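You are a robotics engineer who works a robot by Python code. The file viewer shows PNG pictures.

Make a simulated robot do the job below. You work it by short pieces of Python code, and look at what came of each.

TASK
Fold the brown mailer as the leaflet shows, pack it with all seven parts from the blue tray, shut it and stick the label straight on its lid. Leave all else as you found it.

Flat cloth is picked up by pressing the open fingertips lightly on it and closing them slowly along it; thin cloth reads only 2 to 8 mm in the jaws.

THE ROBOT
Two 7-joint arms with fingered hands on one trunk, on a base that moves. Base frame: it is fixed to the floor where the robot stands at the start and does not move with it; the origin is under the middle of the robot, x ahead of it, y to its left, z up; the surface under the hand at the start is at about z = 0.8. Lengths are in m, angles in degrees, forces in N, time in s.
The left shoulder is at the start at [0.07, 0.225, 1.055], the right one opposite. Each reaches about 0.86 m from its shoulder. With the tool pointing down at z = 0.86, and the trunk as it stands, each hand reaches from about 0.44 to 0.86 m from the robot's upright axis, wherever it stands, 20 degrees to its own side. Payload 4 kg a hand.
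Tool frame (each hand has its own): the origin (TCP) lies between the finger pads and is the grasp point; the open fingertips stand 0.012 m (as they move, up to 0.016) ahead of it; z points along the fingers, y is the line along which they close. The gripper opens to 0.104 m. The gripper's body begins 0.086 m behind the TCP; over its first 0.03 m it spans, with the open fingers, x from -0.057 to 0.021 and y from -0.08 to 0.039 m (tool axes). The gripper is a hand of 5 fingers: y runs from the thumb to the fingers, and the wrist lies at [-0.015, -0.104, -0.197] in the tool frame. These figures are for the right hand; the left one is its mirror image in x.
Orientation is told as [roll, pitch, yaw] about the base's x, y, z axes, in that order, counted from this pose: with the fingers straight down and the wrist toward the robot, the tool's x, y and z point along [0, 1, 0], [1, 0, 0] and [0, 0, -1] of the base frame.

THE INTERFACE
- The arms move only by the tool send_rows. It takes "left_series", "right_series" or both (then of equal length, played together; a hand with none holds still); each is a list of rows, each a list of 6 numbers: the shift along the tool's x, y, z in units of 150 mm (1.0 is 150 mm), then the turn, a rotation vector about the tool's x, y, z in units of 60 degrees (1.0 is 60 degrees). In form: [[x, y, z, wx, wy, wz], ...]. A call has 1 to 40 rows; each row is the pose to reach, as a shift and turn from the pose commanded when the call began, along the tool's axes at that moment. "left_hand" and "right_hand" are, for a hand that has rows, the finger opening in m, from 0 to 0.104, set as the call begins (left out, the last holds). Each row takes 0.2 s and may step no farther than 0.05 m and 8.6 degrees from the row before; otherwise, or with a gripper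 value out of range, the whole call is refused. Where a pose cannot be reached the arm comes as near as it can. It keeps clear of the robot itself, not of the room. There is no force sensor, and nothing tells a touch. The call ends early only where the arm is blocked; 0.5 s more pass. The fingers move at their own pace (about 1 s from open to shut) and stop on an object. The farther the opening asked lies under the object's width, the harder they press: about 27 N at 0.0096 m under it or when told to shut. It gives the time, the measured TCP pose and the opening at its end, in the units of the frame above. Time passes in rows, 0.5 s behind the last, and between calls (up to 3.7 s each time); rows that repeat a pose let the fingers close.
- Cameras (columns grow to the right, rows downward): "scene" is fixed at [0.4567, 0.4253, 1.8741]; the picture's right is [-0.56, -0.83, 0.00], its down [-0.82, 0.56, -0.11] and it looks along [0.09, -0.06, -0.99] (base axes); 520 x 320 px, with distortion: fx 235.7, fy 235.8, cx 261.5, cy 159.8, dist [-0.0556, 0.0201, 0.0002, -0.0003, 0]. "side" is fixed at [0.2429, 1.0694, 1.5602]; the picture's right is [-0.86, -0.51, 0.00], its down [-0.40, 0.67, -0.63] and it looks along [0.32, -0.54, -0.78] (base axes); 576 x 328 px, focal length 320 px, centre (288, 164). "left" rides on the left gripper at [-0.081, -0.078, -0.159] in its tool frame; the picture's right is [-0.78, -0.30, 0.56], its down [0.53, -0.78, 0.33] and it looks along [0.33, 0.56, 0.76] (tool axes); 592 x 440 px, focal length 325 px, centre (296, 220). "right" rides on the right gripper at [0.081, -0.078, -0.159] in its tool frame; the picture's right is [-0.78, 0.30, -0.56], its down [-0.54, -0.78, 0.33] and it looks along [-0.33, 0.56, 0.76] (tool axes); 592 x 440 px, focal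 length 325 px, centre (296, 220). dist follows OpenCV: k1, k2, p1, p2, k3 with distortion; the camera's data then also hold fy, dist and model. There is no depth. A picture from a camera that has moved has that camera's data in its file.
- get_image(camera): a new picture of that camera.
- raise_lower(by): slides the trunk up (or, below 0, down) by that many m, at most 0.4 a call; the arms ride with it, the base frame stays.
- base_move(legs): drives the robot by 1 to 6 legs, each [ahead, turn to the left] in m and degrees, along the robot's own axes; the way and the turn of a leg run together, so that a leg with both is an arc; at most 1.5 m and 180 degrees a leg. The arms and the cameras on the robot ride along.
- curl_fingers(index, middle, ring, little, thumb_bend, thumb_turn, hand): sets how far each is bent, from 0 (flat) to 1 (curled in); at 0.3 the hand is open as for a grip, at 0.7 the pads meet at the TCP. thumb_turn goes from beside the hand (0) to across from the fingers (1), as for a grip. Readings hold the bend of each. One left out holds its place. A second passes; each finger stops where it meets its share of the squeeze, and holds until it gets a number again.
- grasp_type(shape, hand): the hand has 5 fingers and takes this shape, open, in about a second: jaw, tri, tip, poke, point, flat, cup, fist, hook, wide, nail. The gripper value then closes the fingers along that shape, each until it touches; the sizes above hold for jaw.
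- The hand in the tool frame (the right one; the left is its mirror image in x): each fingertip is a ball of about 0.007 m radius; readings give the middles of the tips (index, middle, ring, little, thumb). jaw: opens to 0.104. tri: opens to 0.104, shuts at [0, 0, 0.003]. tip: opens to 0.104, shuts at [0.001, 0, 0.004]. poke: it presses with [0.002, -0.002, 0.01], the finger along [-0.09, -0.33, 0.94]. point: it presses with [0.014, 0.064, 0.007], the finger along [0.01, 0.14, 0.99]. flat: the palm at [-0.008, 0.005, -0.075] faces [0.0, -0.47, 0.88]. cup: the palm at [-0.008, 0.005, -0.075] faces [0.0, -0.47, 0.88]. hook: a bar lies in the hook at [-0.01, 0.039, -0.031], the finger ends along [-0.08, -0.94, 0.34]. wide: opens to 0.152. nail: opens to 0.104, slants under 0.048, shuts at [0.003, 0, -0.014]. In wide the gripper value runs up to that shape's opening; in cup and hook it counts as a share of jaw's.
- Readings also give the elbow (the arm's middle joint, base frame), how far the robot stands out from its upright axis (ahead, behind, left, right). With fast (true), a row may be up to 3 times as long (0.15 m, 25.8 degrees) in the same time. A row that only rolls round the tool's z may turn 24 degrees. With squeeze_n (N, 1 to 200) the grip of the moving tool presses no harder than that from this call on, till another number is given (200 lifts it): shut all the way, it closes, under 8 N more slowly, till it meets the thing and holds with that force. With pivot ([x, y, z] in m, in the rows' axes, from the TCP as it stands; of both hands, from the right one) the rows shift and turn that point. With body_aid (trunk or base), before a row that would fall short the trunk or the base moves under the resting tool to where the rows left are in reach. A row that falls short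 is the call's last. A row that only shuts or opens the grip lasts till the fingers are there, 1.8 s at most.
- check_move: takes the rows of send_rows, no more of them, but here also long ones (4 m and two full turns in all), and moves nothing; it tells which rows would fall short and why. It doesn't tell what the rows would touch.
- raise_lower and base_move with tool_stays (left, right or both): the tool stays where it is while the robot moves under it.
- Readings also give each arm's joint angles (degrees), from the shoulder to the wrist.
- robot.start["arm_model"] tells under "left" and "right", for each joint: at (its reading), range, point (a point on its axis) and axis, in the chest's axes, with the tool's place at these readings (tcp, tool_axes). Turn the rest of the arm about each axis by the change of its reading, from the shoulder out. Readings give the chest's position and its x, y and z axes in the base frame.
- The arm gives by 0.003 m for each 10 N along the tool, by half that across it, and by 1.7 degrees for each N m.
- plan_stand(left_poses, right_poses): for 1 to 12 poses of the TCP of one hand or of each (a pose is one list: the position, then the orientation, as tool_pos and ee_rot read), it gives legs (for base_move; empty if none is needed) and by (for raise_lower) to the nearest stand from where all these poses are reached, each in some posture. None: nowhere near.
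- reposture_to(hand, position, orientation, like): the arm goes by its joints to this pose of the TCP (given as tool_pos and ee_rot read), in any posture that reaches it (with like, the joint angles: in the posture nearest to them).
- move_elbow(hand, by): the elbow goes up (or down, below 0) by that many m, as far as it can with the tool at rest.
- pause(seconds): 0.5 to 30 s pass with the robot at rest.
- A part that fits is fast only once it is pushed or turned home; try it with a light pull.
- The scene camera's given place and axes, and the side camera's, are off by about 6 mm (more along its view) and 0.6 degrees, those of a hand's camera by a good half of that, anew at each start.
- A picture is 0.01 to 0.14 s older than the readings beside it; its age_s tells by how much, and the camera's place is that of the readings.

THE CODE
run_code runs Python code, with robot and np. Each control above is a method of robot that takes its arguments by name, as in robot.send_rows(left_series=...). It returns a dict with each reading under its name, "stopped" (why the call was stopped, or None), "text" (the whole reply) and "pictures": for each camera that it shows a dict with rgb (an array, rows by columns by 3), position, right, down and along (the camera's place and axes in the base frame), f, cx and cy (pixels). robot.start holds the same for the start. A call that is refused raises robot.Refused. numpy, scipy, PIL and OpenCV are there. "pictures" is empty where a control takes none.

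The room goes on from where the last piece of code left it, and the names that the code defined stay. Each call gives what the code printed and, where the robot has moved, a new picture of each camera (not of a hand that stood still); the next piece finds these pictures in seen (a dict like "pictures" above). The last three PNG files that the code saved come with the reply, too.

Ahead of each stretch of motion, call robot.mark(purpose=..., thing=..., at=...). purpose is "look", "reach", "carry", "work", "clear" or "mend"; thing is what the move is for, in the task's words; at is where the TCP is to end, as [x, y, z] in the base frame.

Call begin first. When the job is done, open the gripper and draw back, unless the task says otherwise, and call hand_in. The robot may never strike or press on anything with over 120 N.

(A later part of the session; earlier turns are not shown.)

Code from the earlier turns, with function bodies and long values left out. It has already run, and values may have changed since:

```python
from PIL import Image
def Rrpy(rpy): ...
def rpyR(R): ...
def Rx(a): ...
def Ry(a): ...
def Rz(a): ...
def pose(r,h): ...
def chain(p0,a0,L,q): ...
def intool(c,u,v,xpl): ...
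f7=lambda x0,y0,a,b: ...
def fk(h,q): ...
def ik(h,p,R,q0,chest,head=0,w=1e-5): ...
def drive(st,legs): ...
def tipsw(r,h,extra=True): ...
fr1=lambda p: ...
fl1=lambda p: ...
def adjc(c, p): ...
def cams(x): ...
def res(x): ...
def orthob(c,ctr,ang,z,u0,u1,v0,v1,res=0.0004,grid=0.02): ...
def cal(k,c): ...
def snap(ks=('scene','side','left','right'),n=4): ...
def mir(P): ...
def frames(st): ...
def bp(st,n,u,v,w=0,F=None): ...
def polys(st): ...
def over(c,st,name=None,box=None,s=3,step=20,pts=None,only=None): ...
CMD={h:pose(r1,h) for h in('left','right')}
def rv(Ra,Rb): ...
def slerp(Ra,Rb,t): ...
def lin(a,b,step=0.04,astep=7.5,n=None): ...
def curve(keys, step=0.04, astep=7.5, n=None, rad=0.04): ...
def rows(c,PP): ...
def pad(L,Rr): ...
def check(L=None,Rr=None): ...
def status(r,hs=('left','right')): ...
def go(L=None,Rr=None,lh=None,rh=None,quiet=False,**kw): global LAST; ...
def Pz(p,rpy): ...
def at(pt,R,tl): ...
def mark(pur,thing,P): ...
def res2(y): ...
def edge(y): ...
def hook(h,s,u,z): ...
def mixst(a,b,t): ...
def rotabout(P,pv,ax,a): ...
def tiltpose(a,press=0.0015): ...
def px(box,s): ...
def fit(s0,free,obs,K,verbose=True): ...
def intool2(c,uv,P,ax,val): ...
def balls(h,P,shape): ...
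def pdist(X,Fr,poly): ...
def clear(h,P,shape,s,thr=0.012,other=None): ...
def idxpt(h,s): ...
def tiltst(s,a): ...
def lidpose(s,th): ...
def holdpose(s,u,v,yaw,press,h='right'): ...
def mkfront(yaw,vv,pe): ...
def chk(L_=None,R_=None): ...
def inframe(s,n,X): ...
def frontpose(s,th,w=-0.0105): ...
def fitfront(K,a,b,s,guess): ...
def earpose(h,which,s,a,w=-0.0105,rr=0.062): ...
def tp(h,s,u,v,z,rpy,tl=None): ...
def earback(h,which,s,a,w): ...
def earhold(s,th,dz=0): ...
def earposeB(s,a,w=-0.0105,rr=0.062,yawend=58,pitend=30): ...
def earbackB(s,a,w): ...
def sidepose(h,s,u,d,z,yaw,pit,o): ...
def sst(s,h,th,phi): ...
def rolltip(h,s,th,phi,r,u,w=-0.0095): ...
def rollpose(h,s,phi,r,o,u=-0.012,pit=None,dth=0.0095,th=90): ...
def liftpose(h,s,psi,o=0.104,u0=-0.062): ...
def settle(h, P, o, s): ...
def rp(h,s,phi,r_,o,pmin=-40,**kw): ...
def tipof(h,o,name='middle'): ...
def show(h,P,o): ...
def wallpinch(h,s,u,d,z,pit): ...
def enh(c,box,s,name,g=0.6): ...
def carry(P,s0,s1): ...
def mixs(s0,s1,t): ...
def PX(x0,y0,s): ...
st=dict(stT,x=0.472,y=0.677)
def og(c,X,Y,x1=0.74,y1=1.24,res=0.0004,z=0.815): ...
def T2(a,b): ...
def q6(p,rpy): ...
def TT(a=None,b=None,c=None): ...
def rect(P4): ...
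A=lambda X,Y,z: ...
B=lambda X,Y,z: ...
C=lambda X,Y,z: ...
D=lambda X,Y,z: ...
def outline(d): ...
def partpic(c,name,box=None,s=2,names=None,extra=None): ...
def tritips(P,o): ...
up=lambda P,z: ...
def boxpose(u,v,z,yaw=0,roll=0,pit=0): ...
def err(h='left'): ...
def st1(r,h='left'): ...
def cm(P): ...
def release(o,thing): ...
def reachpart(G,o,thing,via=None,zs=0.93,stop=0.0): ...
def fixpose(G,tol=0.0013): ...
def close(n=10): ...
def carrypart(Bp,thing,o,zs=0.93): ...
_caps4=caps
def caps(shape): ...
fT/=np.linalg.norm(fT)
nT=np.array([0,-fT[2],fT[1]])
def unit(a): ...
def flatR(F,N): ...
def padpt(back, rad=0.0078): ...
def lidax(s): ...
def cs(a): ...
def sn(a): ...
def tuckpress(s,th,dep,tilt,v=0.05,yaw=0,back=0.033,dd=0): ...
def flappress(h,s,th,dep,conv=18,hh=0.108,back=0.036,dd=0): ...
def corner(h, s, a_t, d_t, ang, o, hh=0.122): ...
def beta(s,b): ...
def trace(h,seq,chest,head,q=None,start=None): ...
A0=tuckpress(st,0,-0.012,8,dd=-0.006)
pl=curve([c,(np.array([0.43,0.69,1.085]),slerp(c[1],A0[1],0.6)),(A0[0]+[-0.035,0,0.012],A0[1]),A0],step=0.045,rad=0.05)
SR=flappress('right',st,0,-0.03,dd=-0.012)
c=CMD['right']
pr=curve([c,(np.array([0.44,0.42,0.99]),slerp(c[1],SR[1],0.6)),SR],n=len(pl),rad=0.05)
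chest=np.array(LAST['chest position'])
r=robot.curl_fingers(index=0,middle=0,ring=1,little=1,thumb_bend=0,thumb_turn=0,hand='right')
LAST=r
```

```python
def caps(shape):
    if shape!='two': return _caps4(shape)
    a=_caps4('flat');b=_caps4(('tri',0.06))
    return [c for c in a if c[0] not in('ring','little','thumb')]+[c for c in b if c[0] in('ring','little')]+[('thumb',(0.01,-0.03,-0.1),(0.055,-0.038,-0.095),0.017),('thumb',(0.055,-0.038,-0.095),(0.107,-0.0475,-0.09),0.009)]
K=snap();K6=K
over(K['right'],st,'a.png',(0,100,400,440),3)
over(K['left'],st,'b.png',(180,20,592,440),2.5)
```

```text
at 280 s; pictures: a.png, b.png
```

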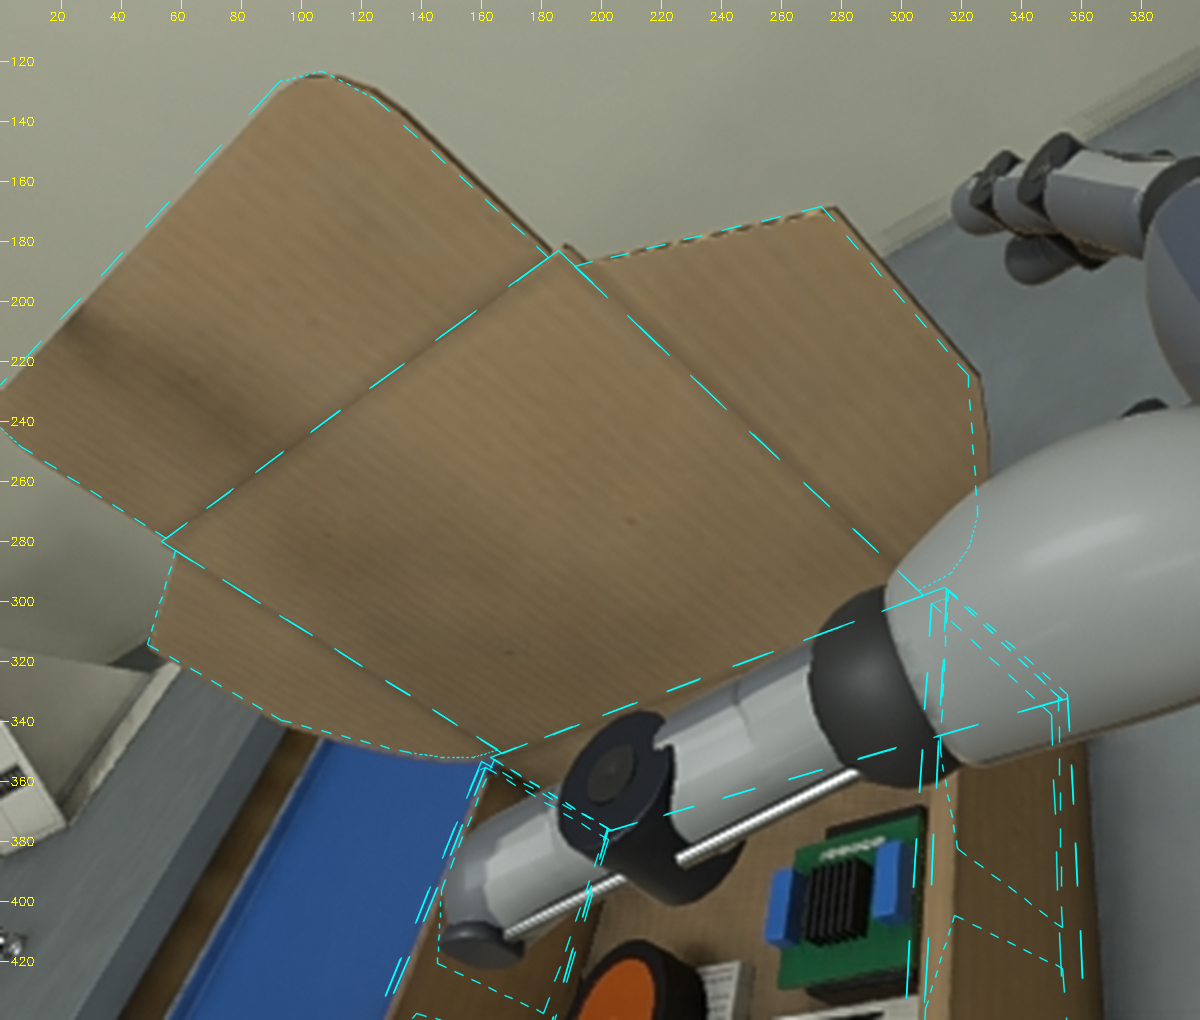

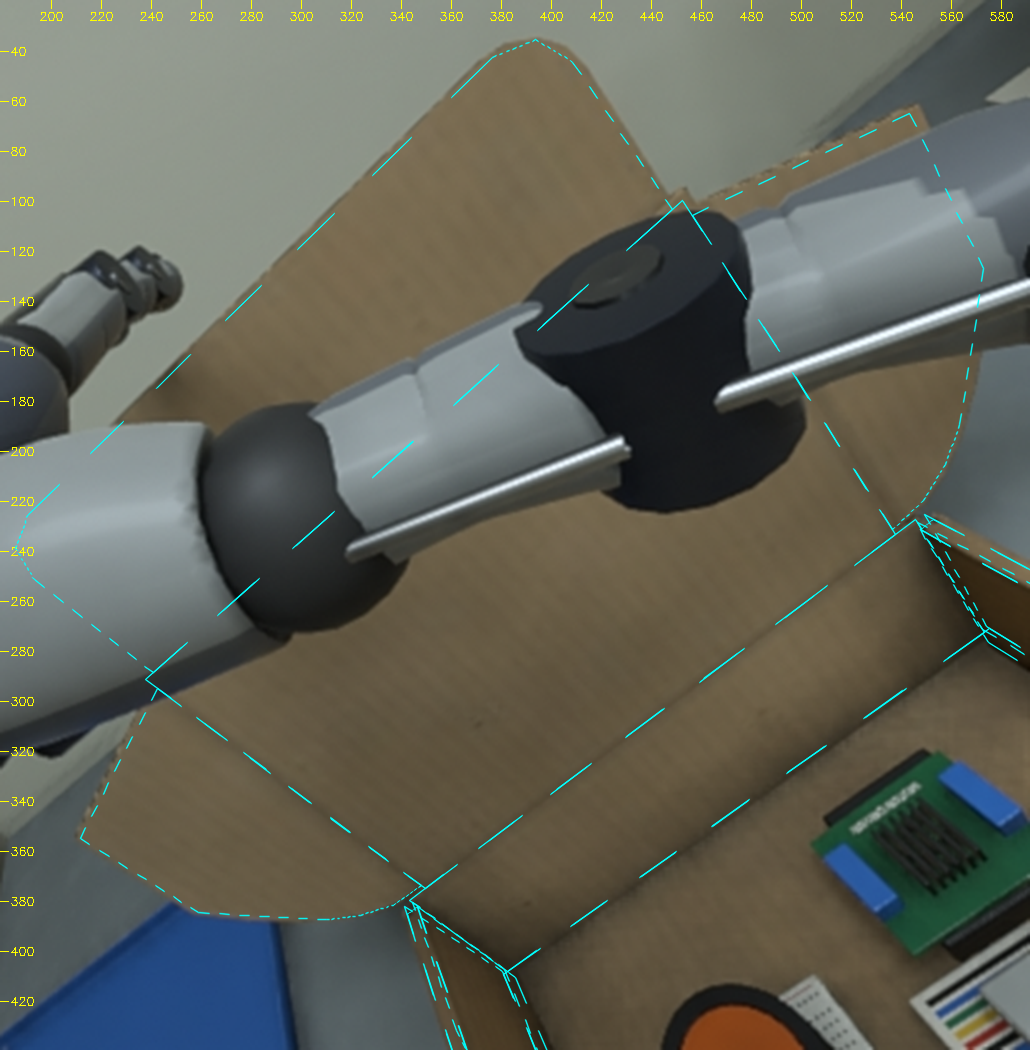

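```python
st['y']-=0.001
keys=[tuckpress(st,0,-0.010,8,dd=-0.004),tuckpress(st,0,0.0,8,dd=-0.002),tuckpress(st,6,0.005,8),tuckpress(st,15,0.007,7),tuckpress(st,27,0.007,5),tuckpress(st,39,0.006,2),tuckpress(st,50,0.005,0)]
pl=lin(CMD['left'],up(keys[0],0.006),n=2)+keys[1:]
SR=flappress('right',st,0,-0.03,dd=-0.012)
pr=lin(CMD['right'],SR,n=3)
print([clear('left',a,'two',st,0.008) for a in pl[:3]],[clear('right',a,'two',st,0.012) for a in pr])
assert chk(pl,pr)
mark('work','tuck flap of the lid',pl[-1])
r=go(pl,pr);print(r['left_bend'],r['right_bend'],r['right_elbow'])
K=snap()
sx=dict(st,tuck=50)
over(K['right'],sx,'a.png',(0,0,592,440),2)
over(K['left'],sx,'b.png',(0,0,592,440),2)
over(K['side'],sx,'c.png',(170,50,400,300),4)
```

```text
['', '', 'index-tuck+ -0, middle-tuck- -2'] ['', '', '']
8 every row is in reach
l tcp [0.4777 0.7249 1.0359] [-0.5, -40.3, 3.1] err mm [-1.  -1.5 11.3] deg [-0.2 -2.7 -0.2] gap 0.1695 q [90.5, 37.3, -95.5, 133.6, 10.1, -94.9, 95.8] 
   tips [[-0.0121, 0.0976, -0.027], [0.0105, 0.1073, -0.0209], [0.0254, -0.0103, -0.062], [0.0357, -0.0096, -0.0666], [-0.107, -0.0475, -0.0899]]
r tcp [0.5307 0.5183 0.9916] [89.0, 3.0, -16.6] err mm [-2.2  2.8 -0.1] deg [ 0.1 -0.1  0.1] gap 0.1688 q [10.6, 12.1, 1.2, 113.9, 56.4, -45.9, 57.8] 
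   tips [[0.0116, 0.0978, -0.0261], [-0.0112, 0.1057, -0.0192], [-0.0239, -0.0087, -0.0631], [-0.0358, -0.0106, -0.0663], [0.1074, -0.0459, -0.0898]]
t 282.7 stopped None chest [-0.0561, 0.6145, 1.1409]
[0.0, 0.0, 1.0, 1.0, 0.01, 0.04] [0.0, 0.0, 1.0, 0.99, 0.04, 0.06] [0.1104, 0.3272, 0.8289]
at 283 s; pictures: scene, right, left, side, a.png, b.png, c.png
```

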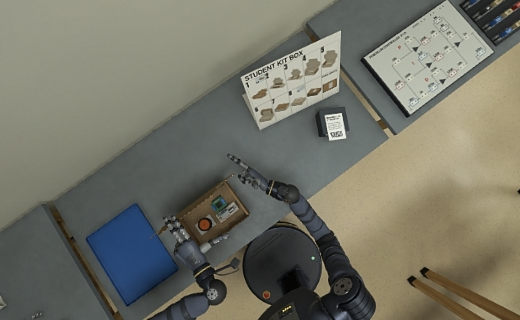

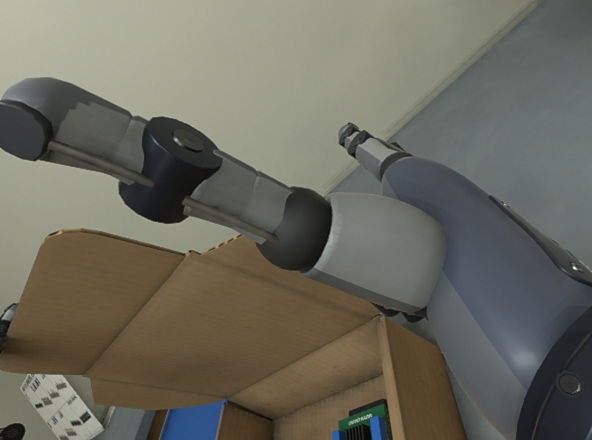

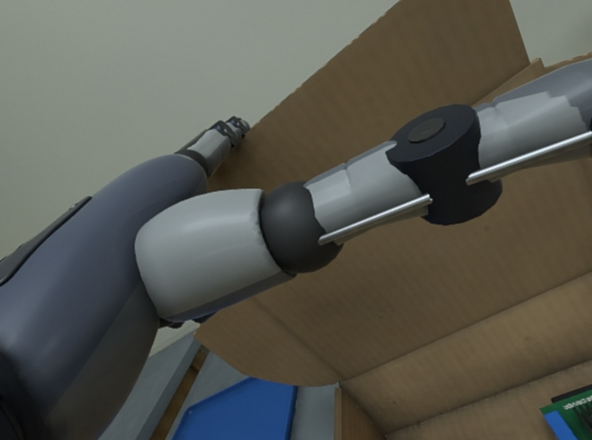

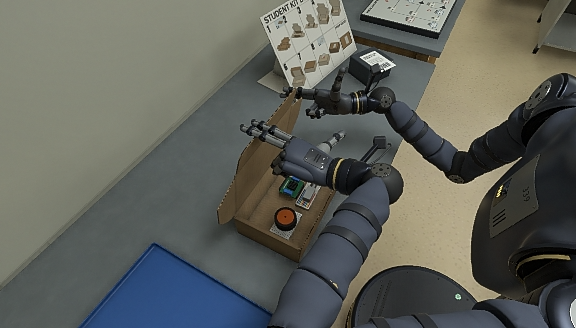

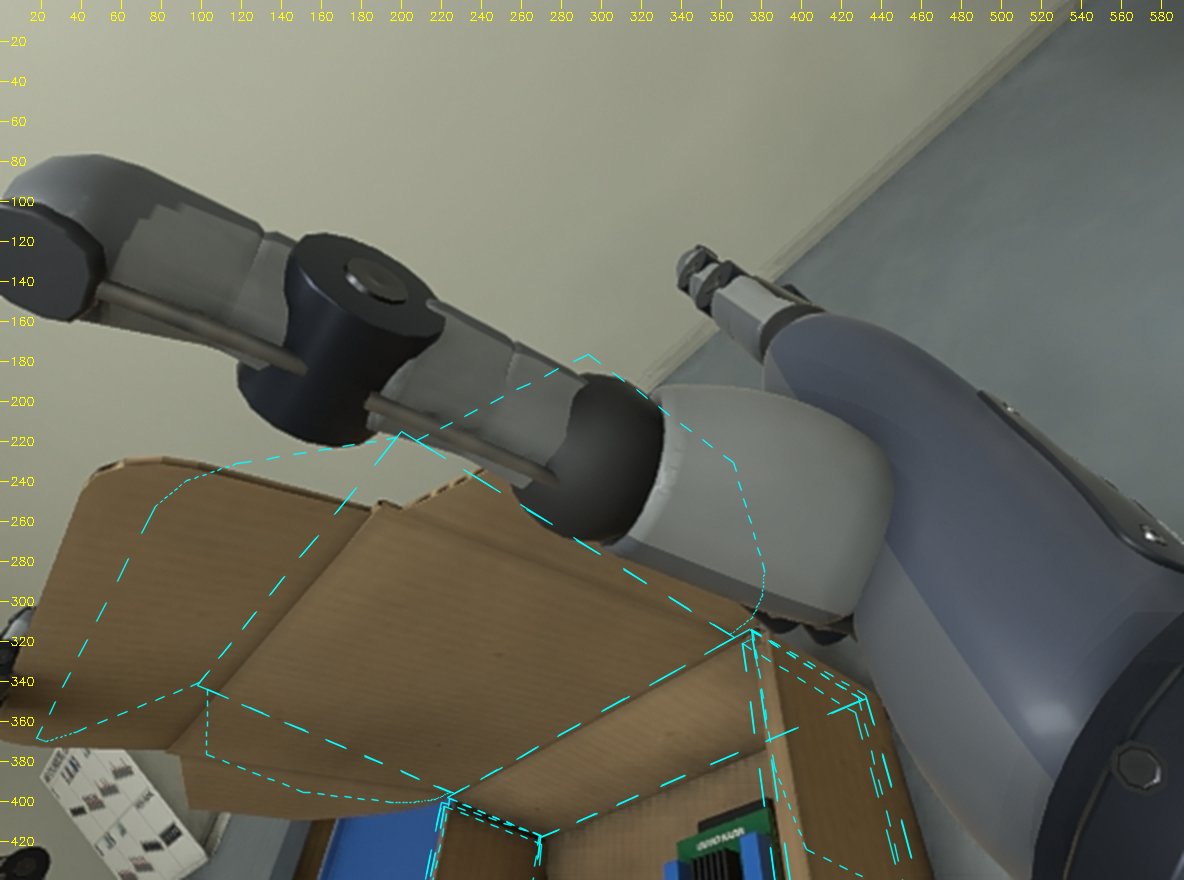

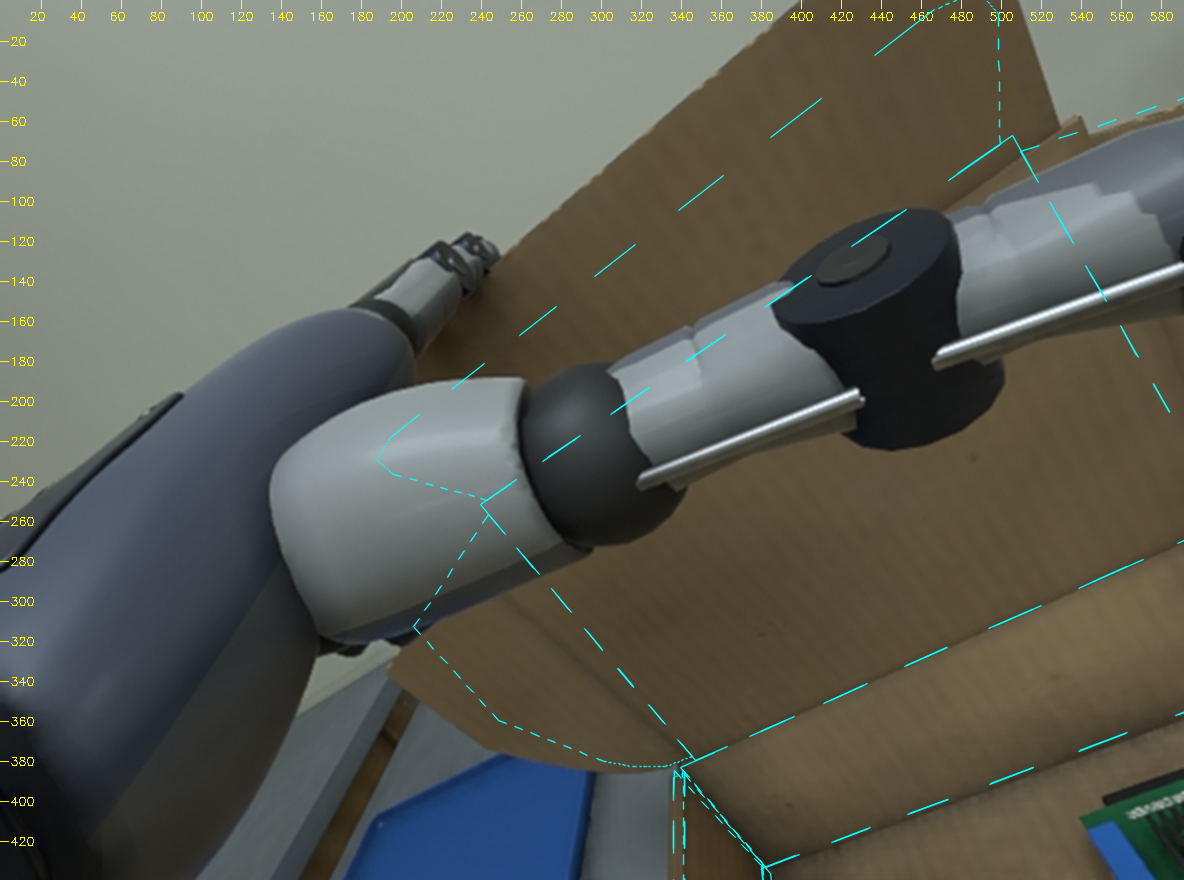

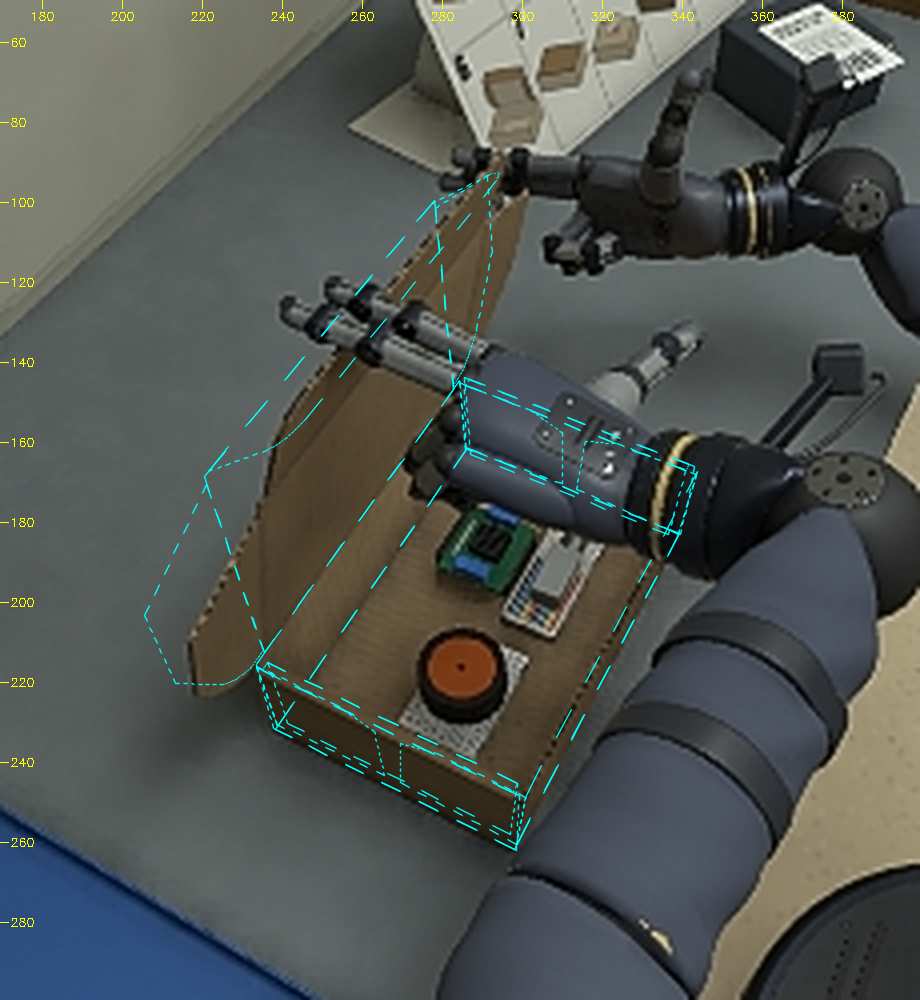

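```python
K7=K
obs=[('right','lid',0.331,-0.121,(188,252)),('right','lid',0.331,0.121,(83,374)),('right','dustL',0.301,0.19,(94,403)),
     ('left','lid',0.331,-0.121,(539,59)),('left','dustL',0.301,0.19,(192,336)),
     ('right','tuck',0.399,-0.111,(52,234)),('side','dustL',0.301,0.19,(217,210)),('side','tuck',0.399,-0.111,(294,89)),('side','tuck',0.399,0.111,(240,154))]
s1=fit(dict(st,lid=11,tuck=12),{'lid':20,'tuck':30,'dustL':3,'back':2,'x':0.002,'y':0.002},obs,K)
over(K['right'],s1,'a.png',(0,200,400,440),3)
over(K['left'],s1,'b.png',(0,0,592,440),2)
over(K['side'],s1,'c.png',(170,50,400,300),4)
P=pose(LAST,'left');print(clear('left',P,'two',s1,0.01))
e=bp(s1,'tuck',0.404,0.05);el=P[1].T@(e-P[0]);print('edge in finger coords',el@fT,el@nT)
```

```text
{'lid': 11.7, 'tuck': 7.1, 'dustL': 4.1, 'back': 87.0, 'x': 0.4719, 'y': 0.6767} res [0.7 0.7 1.1 4.8 1.8 2.5 0.6 4.  2. ]
index-tuck- -8, middle-tuck- -6
edge in finger coords 0.04059431611446128 -0.0800176709228781
at 283 s; pictures: a.png, b.png, c.png
```

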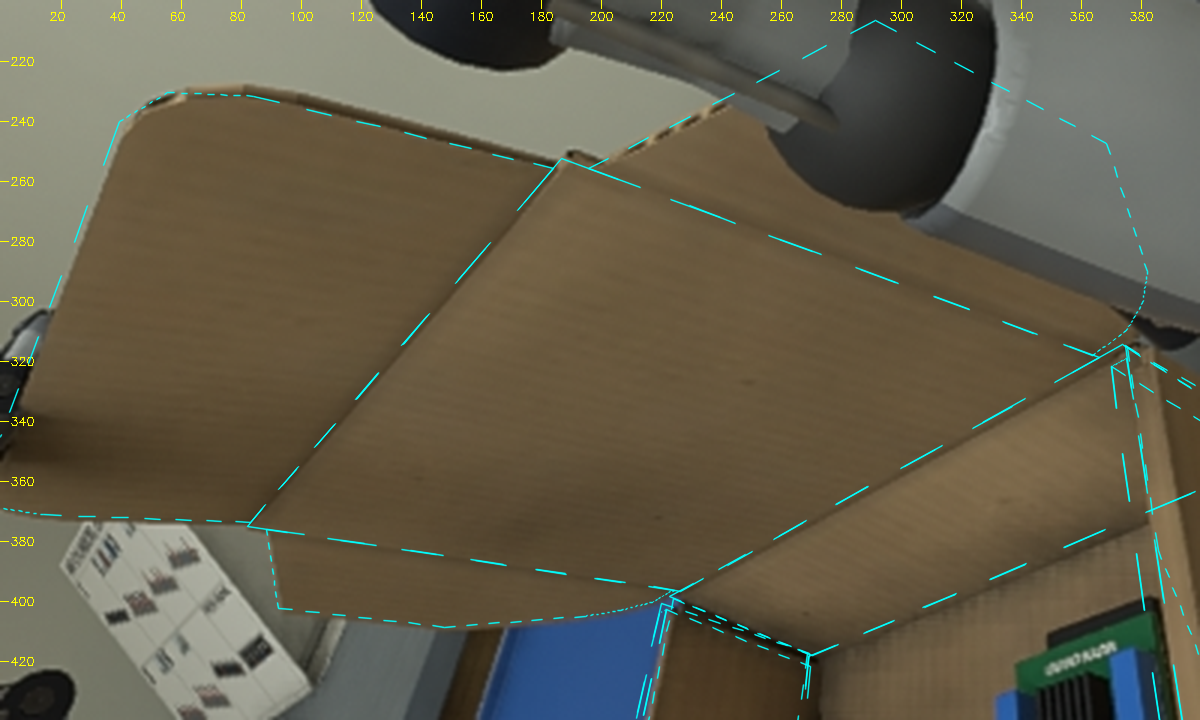

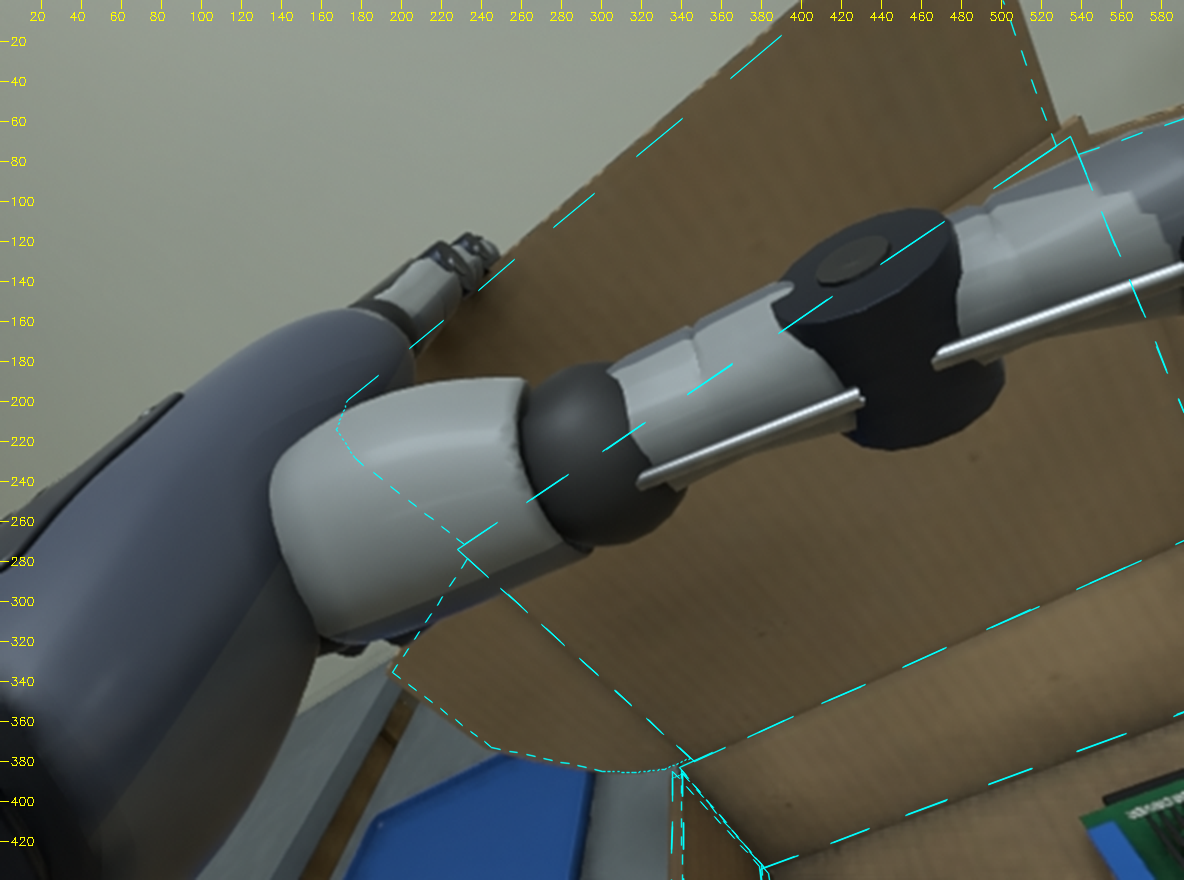

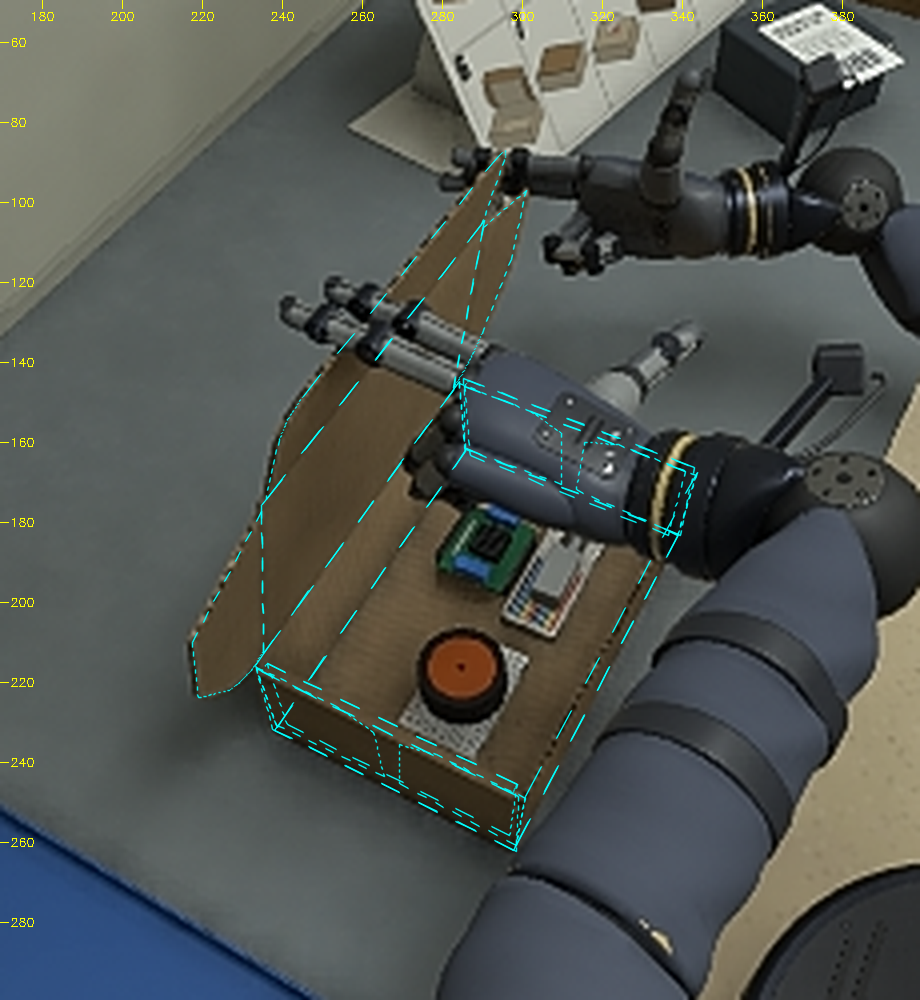

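```python
eu=Rz(st['yaw'])[:,0];evv=Rz(st['yaw'])[:,1]
c=CMD['left'];T=(c[0]+[0,0,-0.006]-eu*0.004,c[1])
mark('work','tuck flap of the lid',T)
r=go(lin(c,T,n=1),None,quiet=True);status(r,('left',))
K=snap()
over(K['right'],s1,'a.png',(0,200,400,440),3)
over(K['side'],s1,'c.png',(170,50,400,300),4)
```

```text
l tcp [0.4702 0.7228 1.0287] [-0.6, -40.0, 3.1] err mm [-4.5 -3.4 10.1] deg [-0.3 -2.4 -0.3] gap 0.169 q [89.6, 37.1, -96.2, 134.4, 8.9, -95.9, 96.3] 
   tips [[-0.0111, 0.0959, -0.0242], [0.0121, 0.105, -0.018], [0.0254, -0.0103, -0.062], [0.0357, -0.0096, -0.0666], [-0.107, -0.0475, -0.0899]]
t 283.4 stopped None chest [-0.056, 0.6145, 1.1408]
at 284 s; pictures: scene, left, side, a.png, c.png
```

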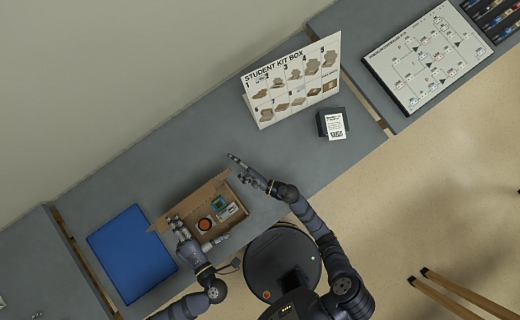

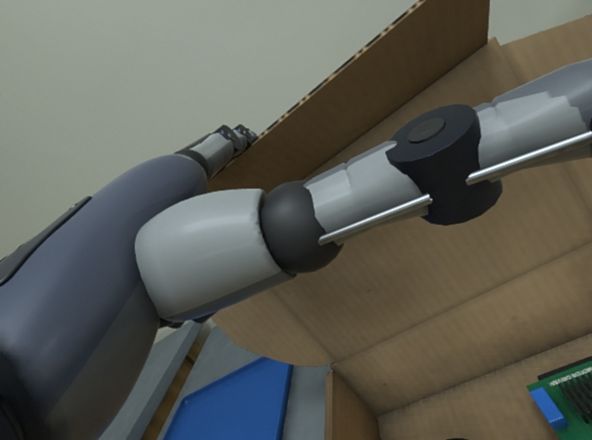

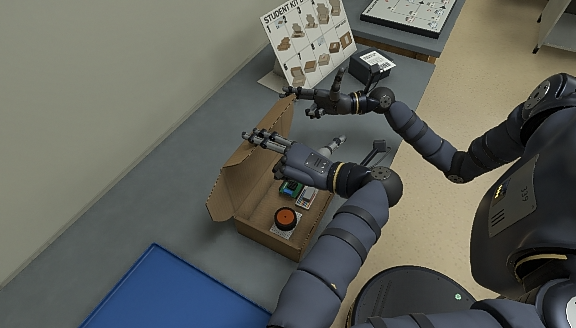

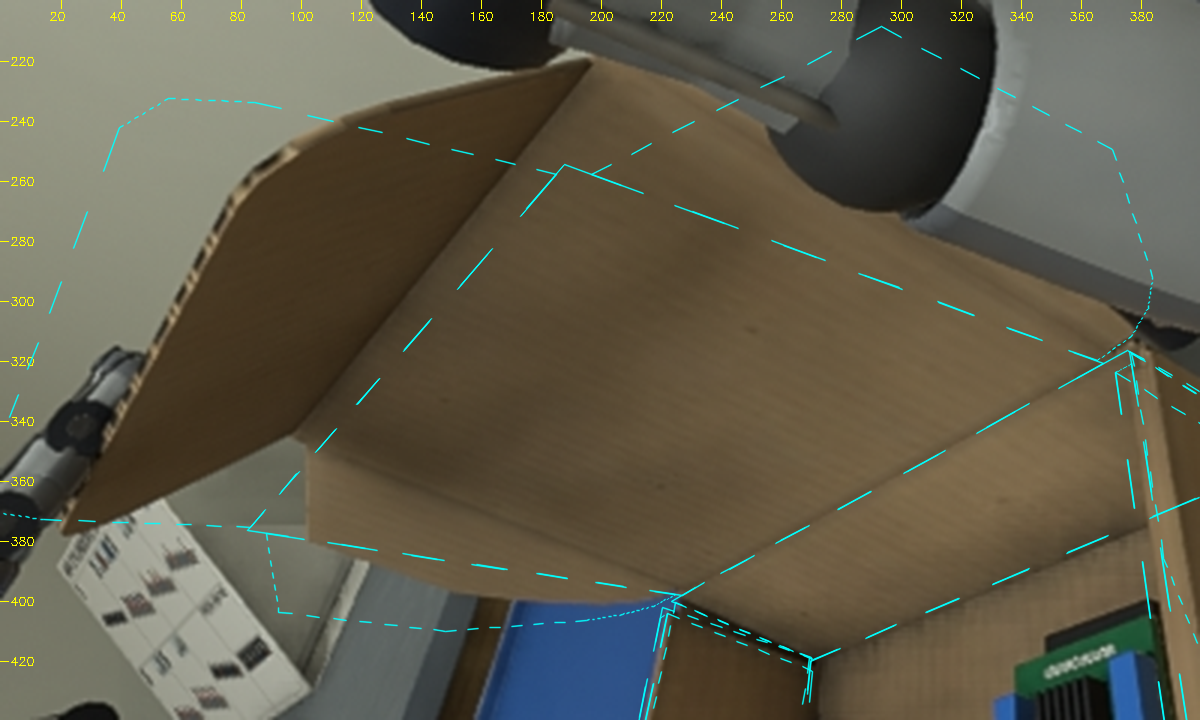

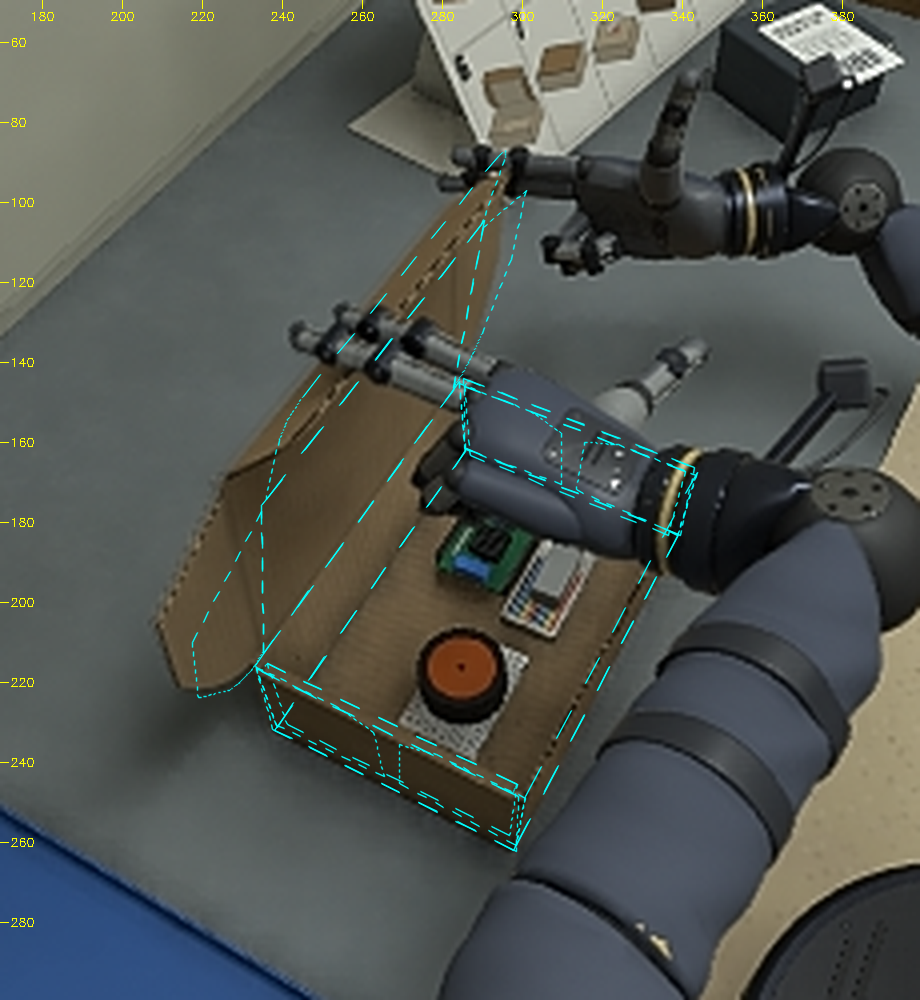

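```python
TM={'left':np.array([0.0106,0.1064,-0.0196]),'right':np.array([-0.0112,0.1057,-0.0192])}
def tucktip(s,th,r_=0.040,v=0.0606,tilt=0):
    p=bp(dict(s,tuck=th),'tuck',0.331+r_,v,-0.0105)
    F=Rz(s['yaw'])@np.array([cs(tilt),0,-sn(tilt)])
    return at(p,flatR(F,np.array([0,0,-1.])),TM['left'])
sl=dict(st,lid=1.0)
pl=[tuckpress(sl,66,0.004,0),tuckpress(sl,77,0.003,0),tuckpress(sl,88,0.002,0),tucktip(sl,100),tucktip(sl,110,tilt=2)]
print(CMD['left'][0].round(4))
for P,th in zip(pl,(66,77,88,96,105)): print(P[0].round(4),clear('left',P,'two',dict(sl,tuck=th),0.01))
assert chk(pl,None)
mark('work','tuck flap of the lid',pl[-1])
r=go(pl,None,quiet=True);status(r,('left',))
K=snap()
sx=dict(sl,tuck=105)
over(K['right'],sx,'a.png',(0,180,400,440),3)
over(K['left'],sx,'b.png',(0,0,592,440),2)
over(K['side'],sx,'c.png',(170,50,400,300),4)
```

```text
[0.4747 0.7262 1.0186]
[0.4622 0.7256 1.0086] index-tuck- -3, middle-tuck- -5
[0.4569 0.7253 0.9968] index-tuck- -1, middle-tuck- -4
[0.4541 0.7251 0.9842] index-tuck- -1, middle-tuck- -3
[0.4524 0.725  0.9736] index-tuck- -3, middle-tuck- -8
[0.4495 0.7249 0.969 ] index-tuck- -1, middle-tuck- -8
5 every row is in reach
l tcp [0.4512 0.7235 0.9695] [-0.3, -37.1, 3.0] err mm [ 1.7 -1.4  0.5] deg [-0.2 -1.5 -0.2] gap 0.1691 q [84.7, 36.1, -101.6, 135.7, 3.8, -98.2, 100.1] 
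   tips [[-0.0131, 0.0991, -0.0276], [0.011, 0.1071, -0.0198], [0.0254, -0.0103, -0.062], [0.0357, -0.0096, -0.0666], [-0.107, -0.0475, -0.0899]]
t 285.3 stopped None chest [-0.0545, 0.6139, 1.1381]
at 285 s; pictures: scene, left, side, a.png, b.png, c.png
```

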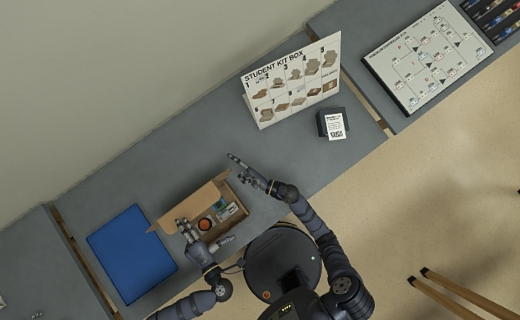

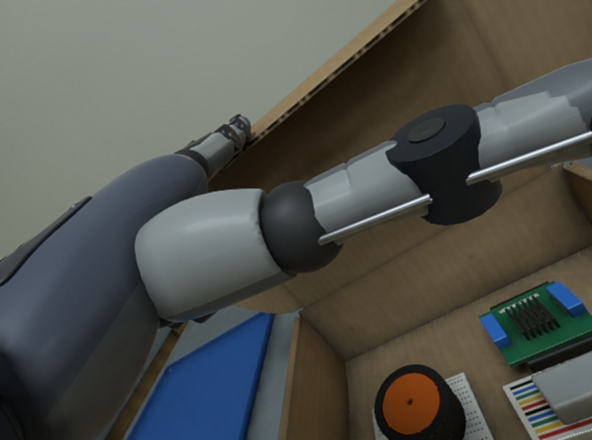

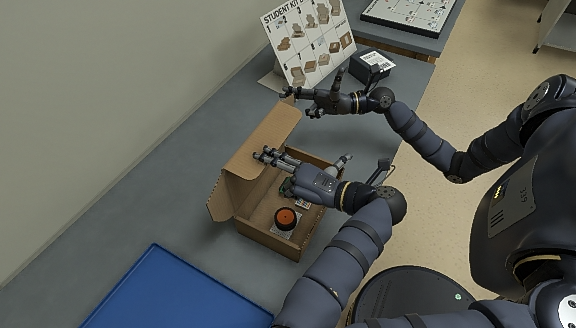

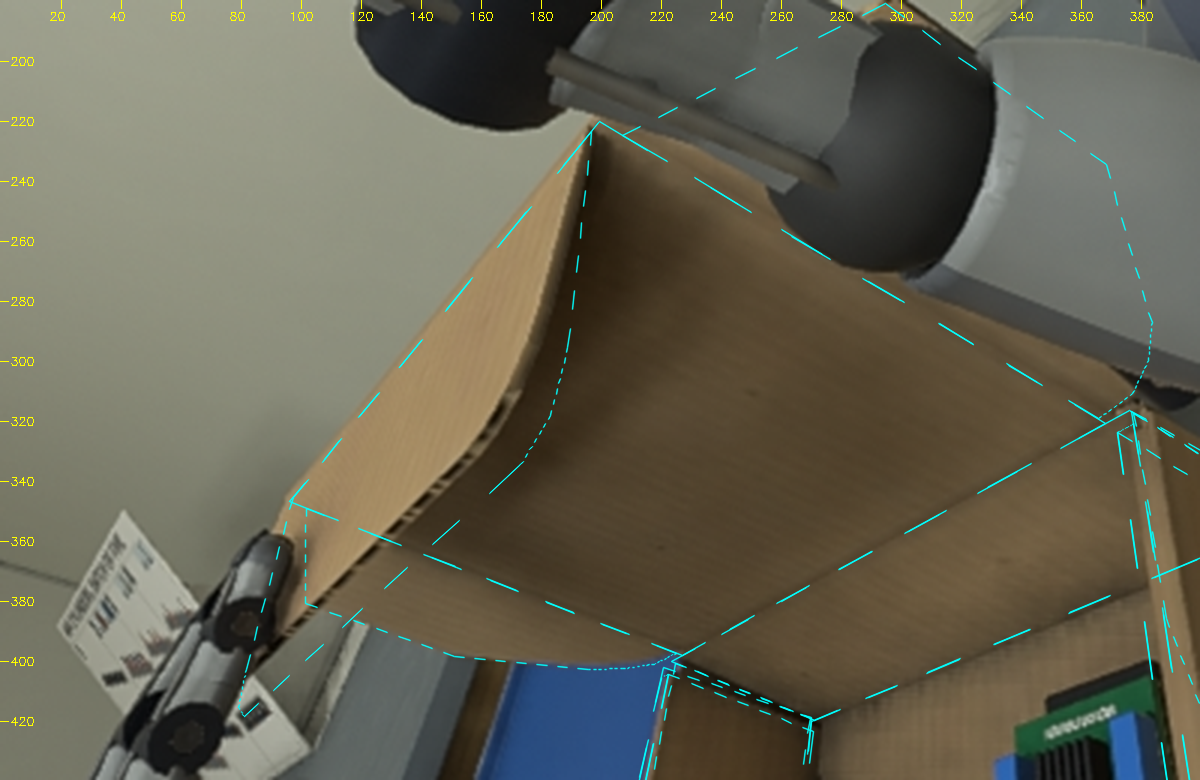

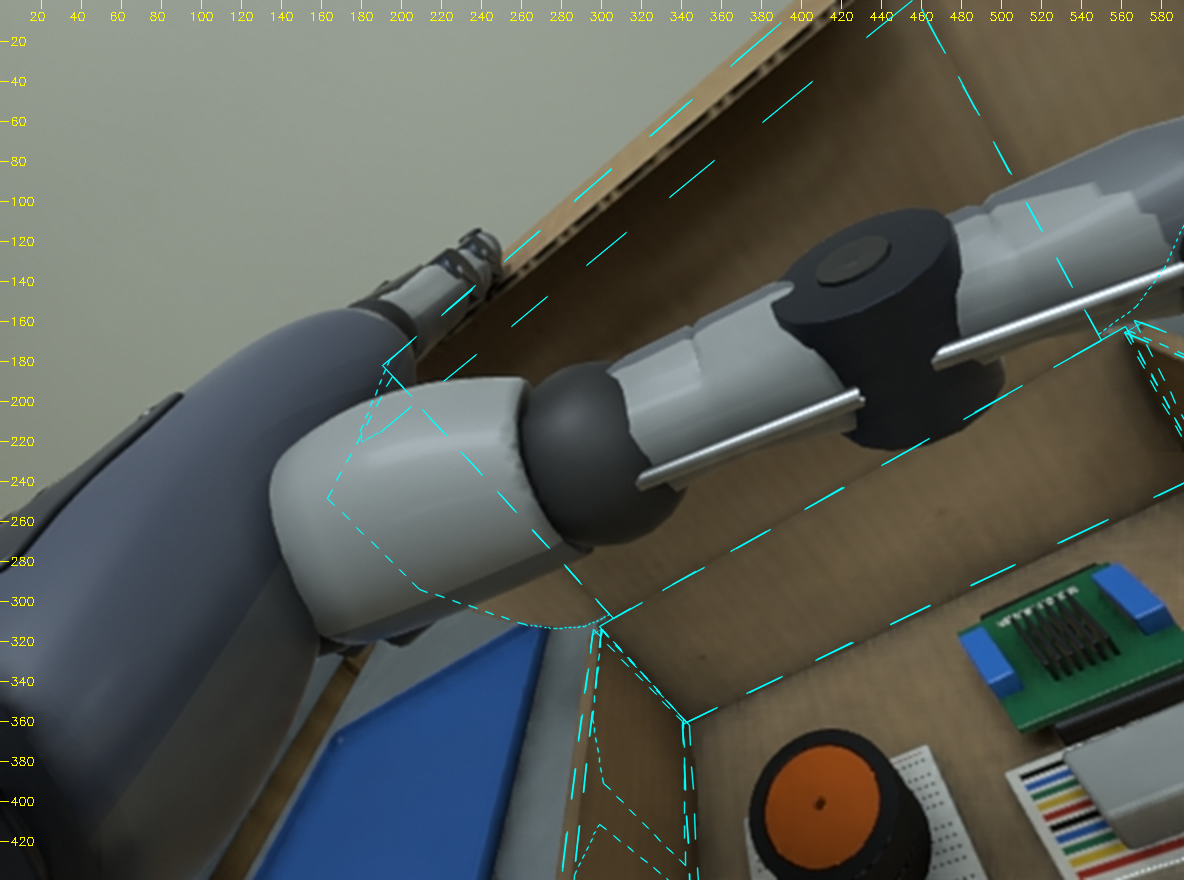

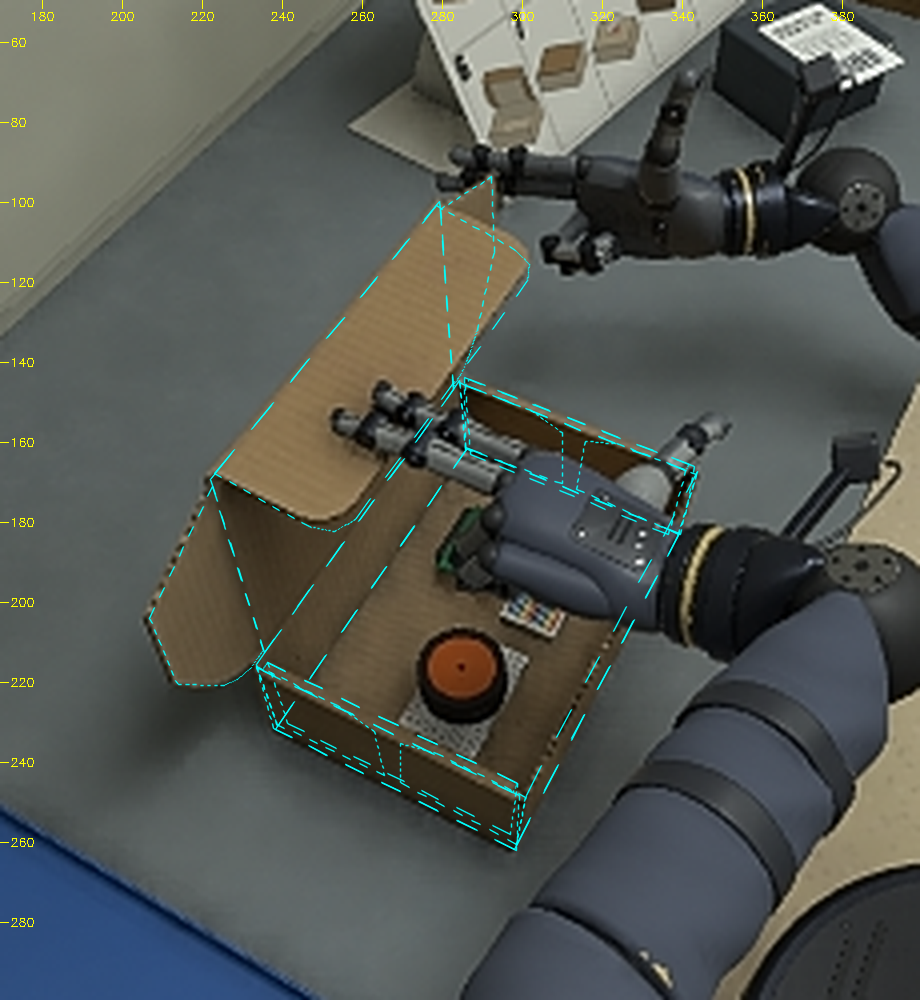

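```python
c=CMD['left']
p1=tucktip(sl,122,tilt=2)
SL=flappress('left',st,0,-0.03,dd=-0.012)
rel=[tucktip(sl,100,tilt=2),tuckpress(sl,80,0.0,0,dd=0.012)]
k1=(rel[-1][0]-eu*0.035+[0,0,0.028]+evv*0.02,rel[-1][1])
k2=(SL[0]-eu*0.055+[0,0,0.02]+evv*0.0,slerp(c[1],SL[1],0.75))
mv=curve([rel[-1],k1,k2,SL],step=0.045,rad=0.03)
for P in mv: print(P[0].round(3),rpyR(P[1]).round(0),clear('left',P,'two',dict(st,tuck=64),0.012))
print(chk([p1]+rel+mv,None))
```

```text
[0.417 0.743 1.018] [ -3. -37.   5.] middle-tuck+ 8
[0.417 0.756 1.021] [-12. -35.   9.] middle-tuck+ 6
[0.421 0.767 1.021] [-20. -33.  13.] index-tuck- 12, middle-tuck+ 7
[0.427 0.778 1.02 ] [-29. -30.  16.] index-tuck- 10
[0.433 0.788 1.018] [-36. -27.  19.] 
[0.438 0.798 1.017] [-43. -23.  21.] 
[0.444 0.809 1.016] [-50. -20.  22.] 
[0.45  0.819 1.014] [-57. -16.  23.] 
[0.458 0.828 1.012] [-63. -12.  24.] 
[0.468 0.835 1.009] [-70.  -8.  24.] 
[0.481 0.84  1.004] [-76.  -4.  24.] 
[0.498 0.841 0.998] [-82.  -1.  24.] 
[0.516 0.842 0.992] [-89.   3.  23.] 
16 left hand would fall short: row 4, 5, 6, 7, 8, 9 (row 4: joint 4 at its end (1 is at the shoulder); short by 0.007 m and 0.0 degrees; another posture of the arm reaches the last pose; with body_aid the robot looks for a place from which the rows are in reach)
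False
at 285 s; pictures: scene, side
```

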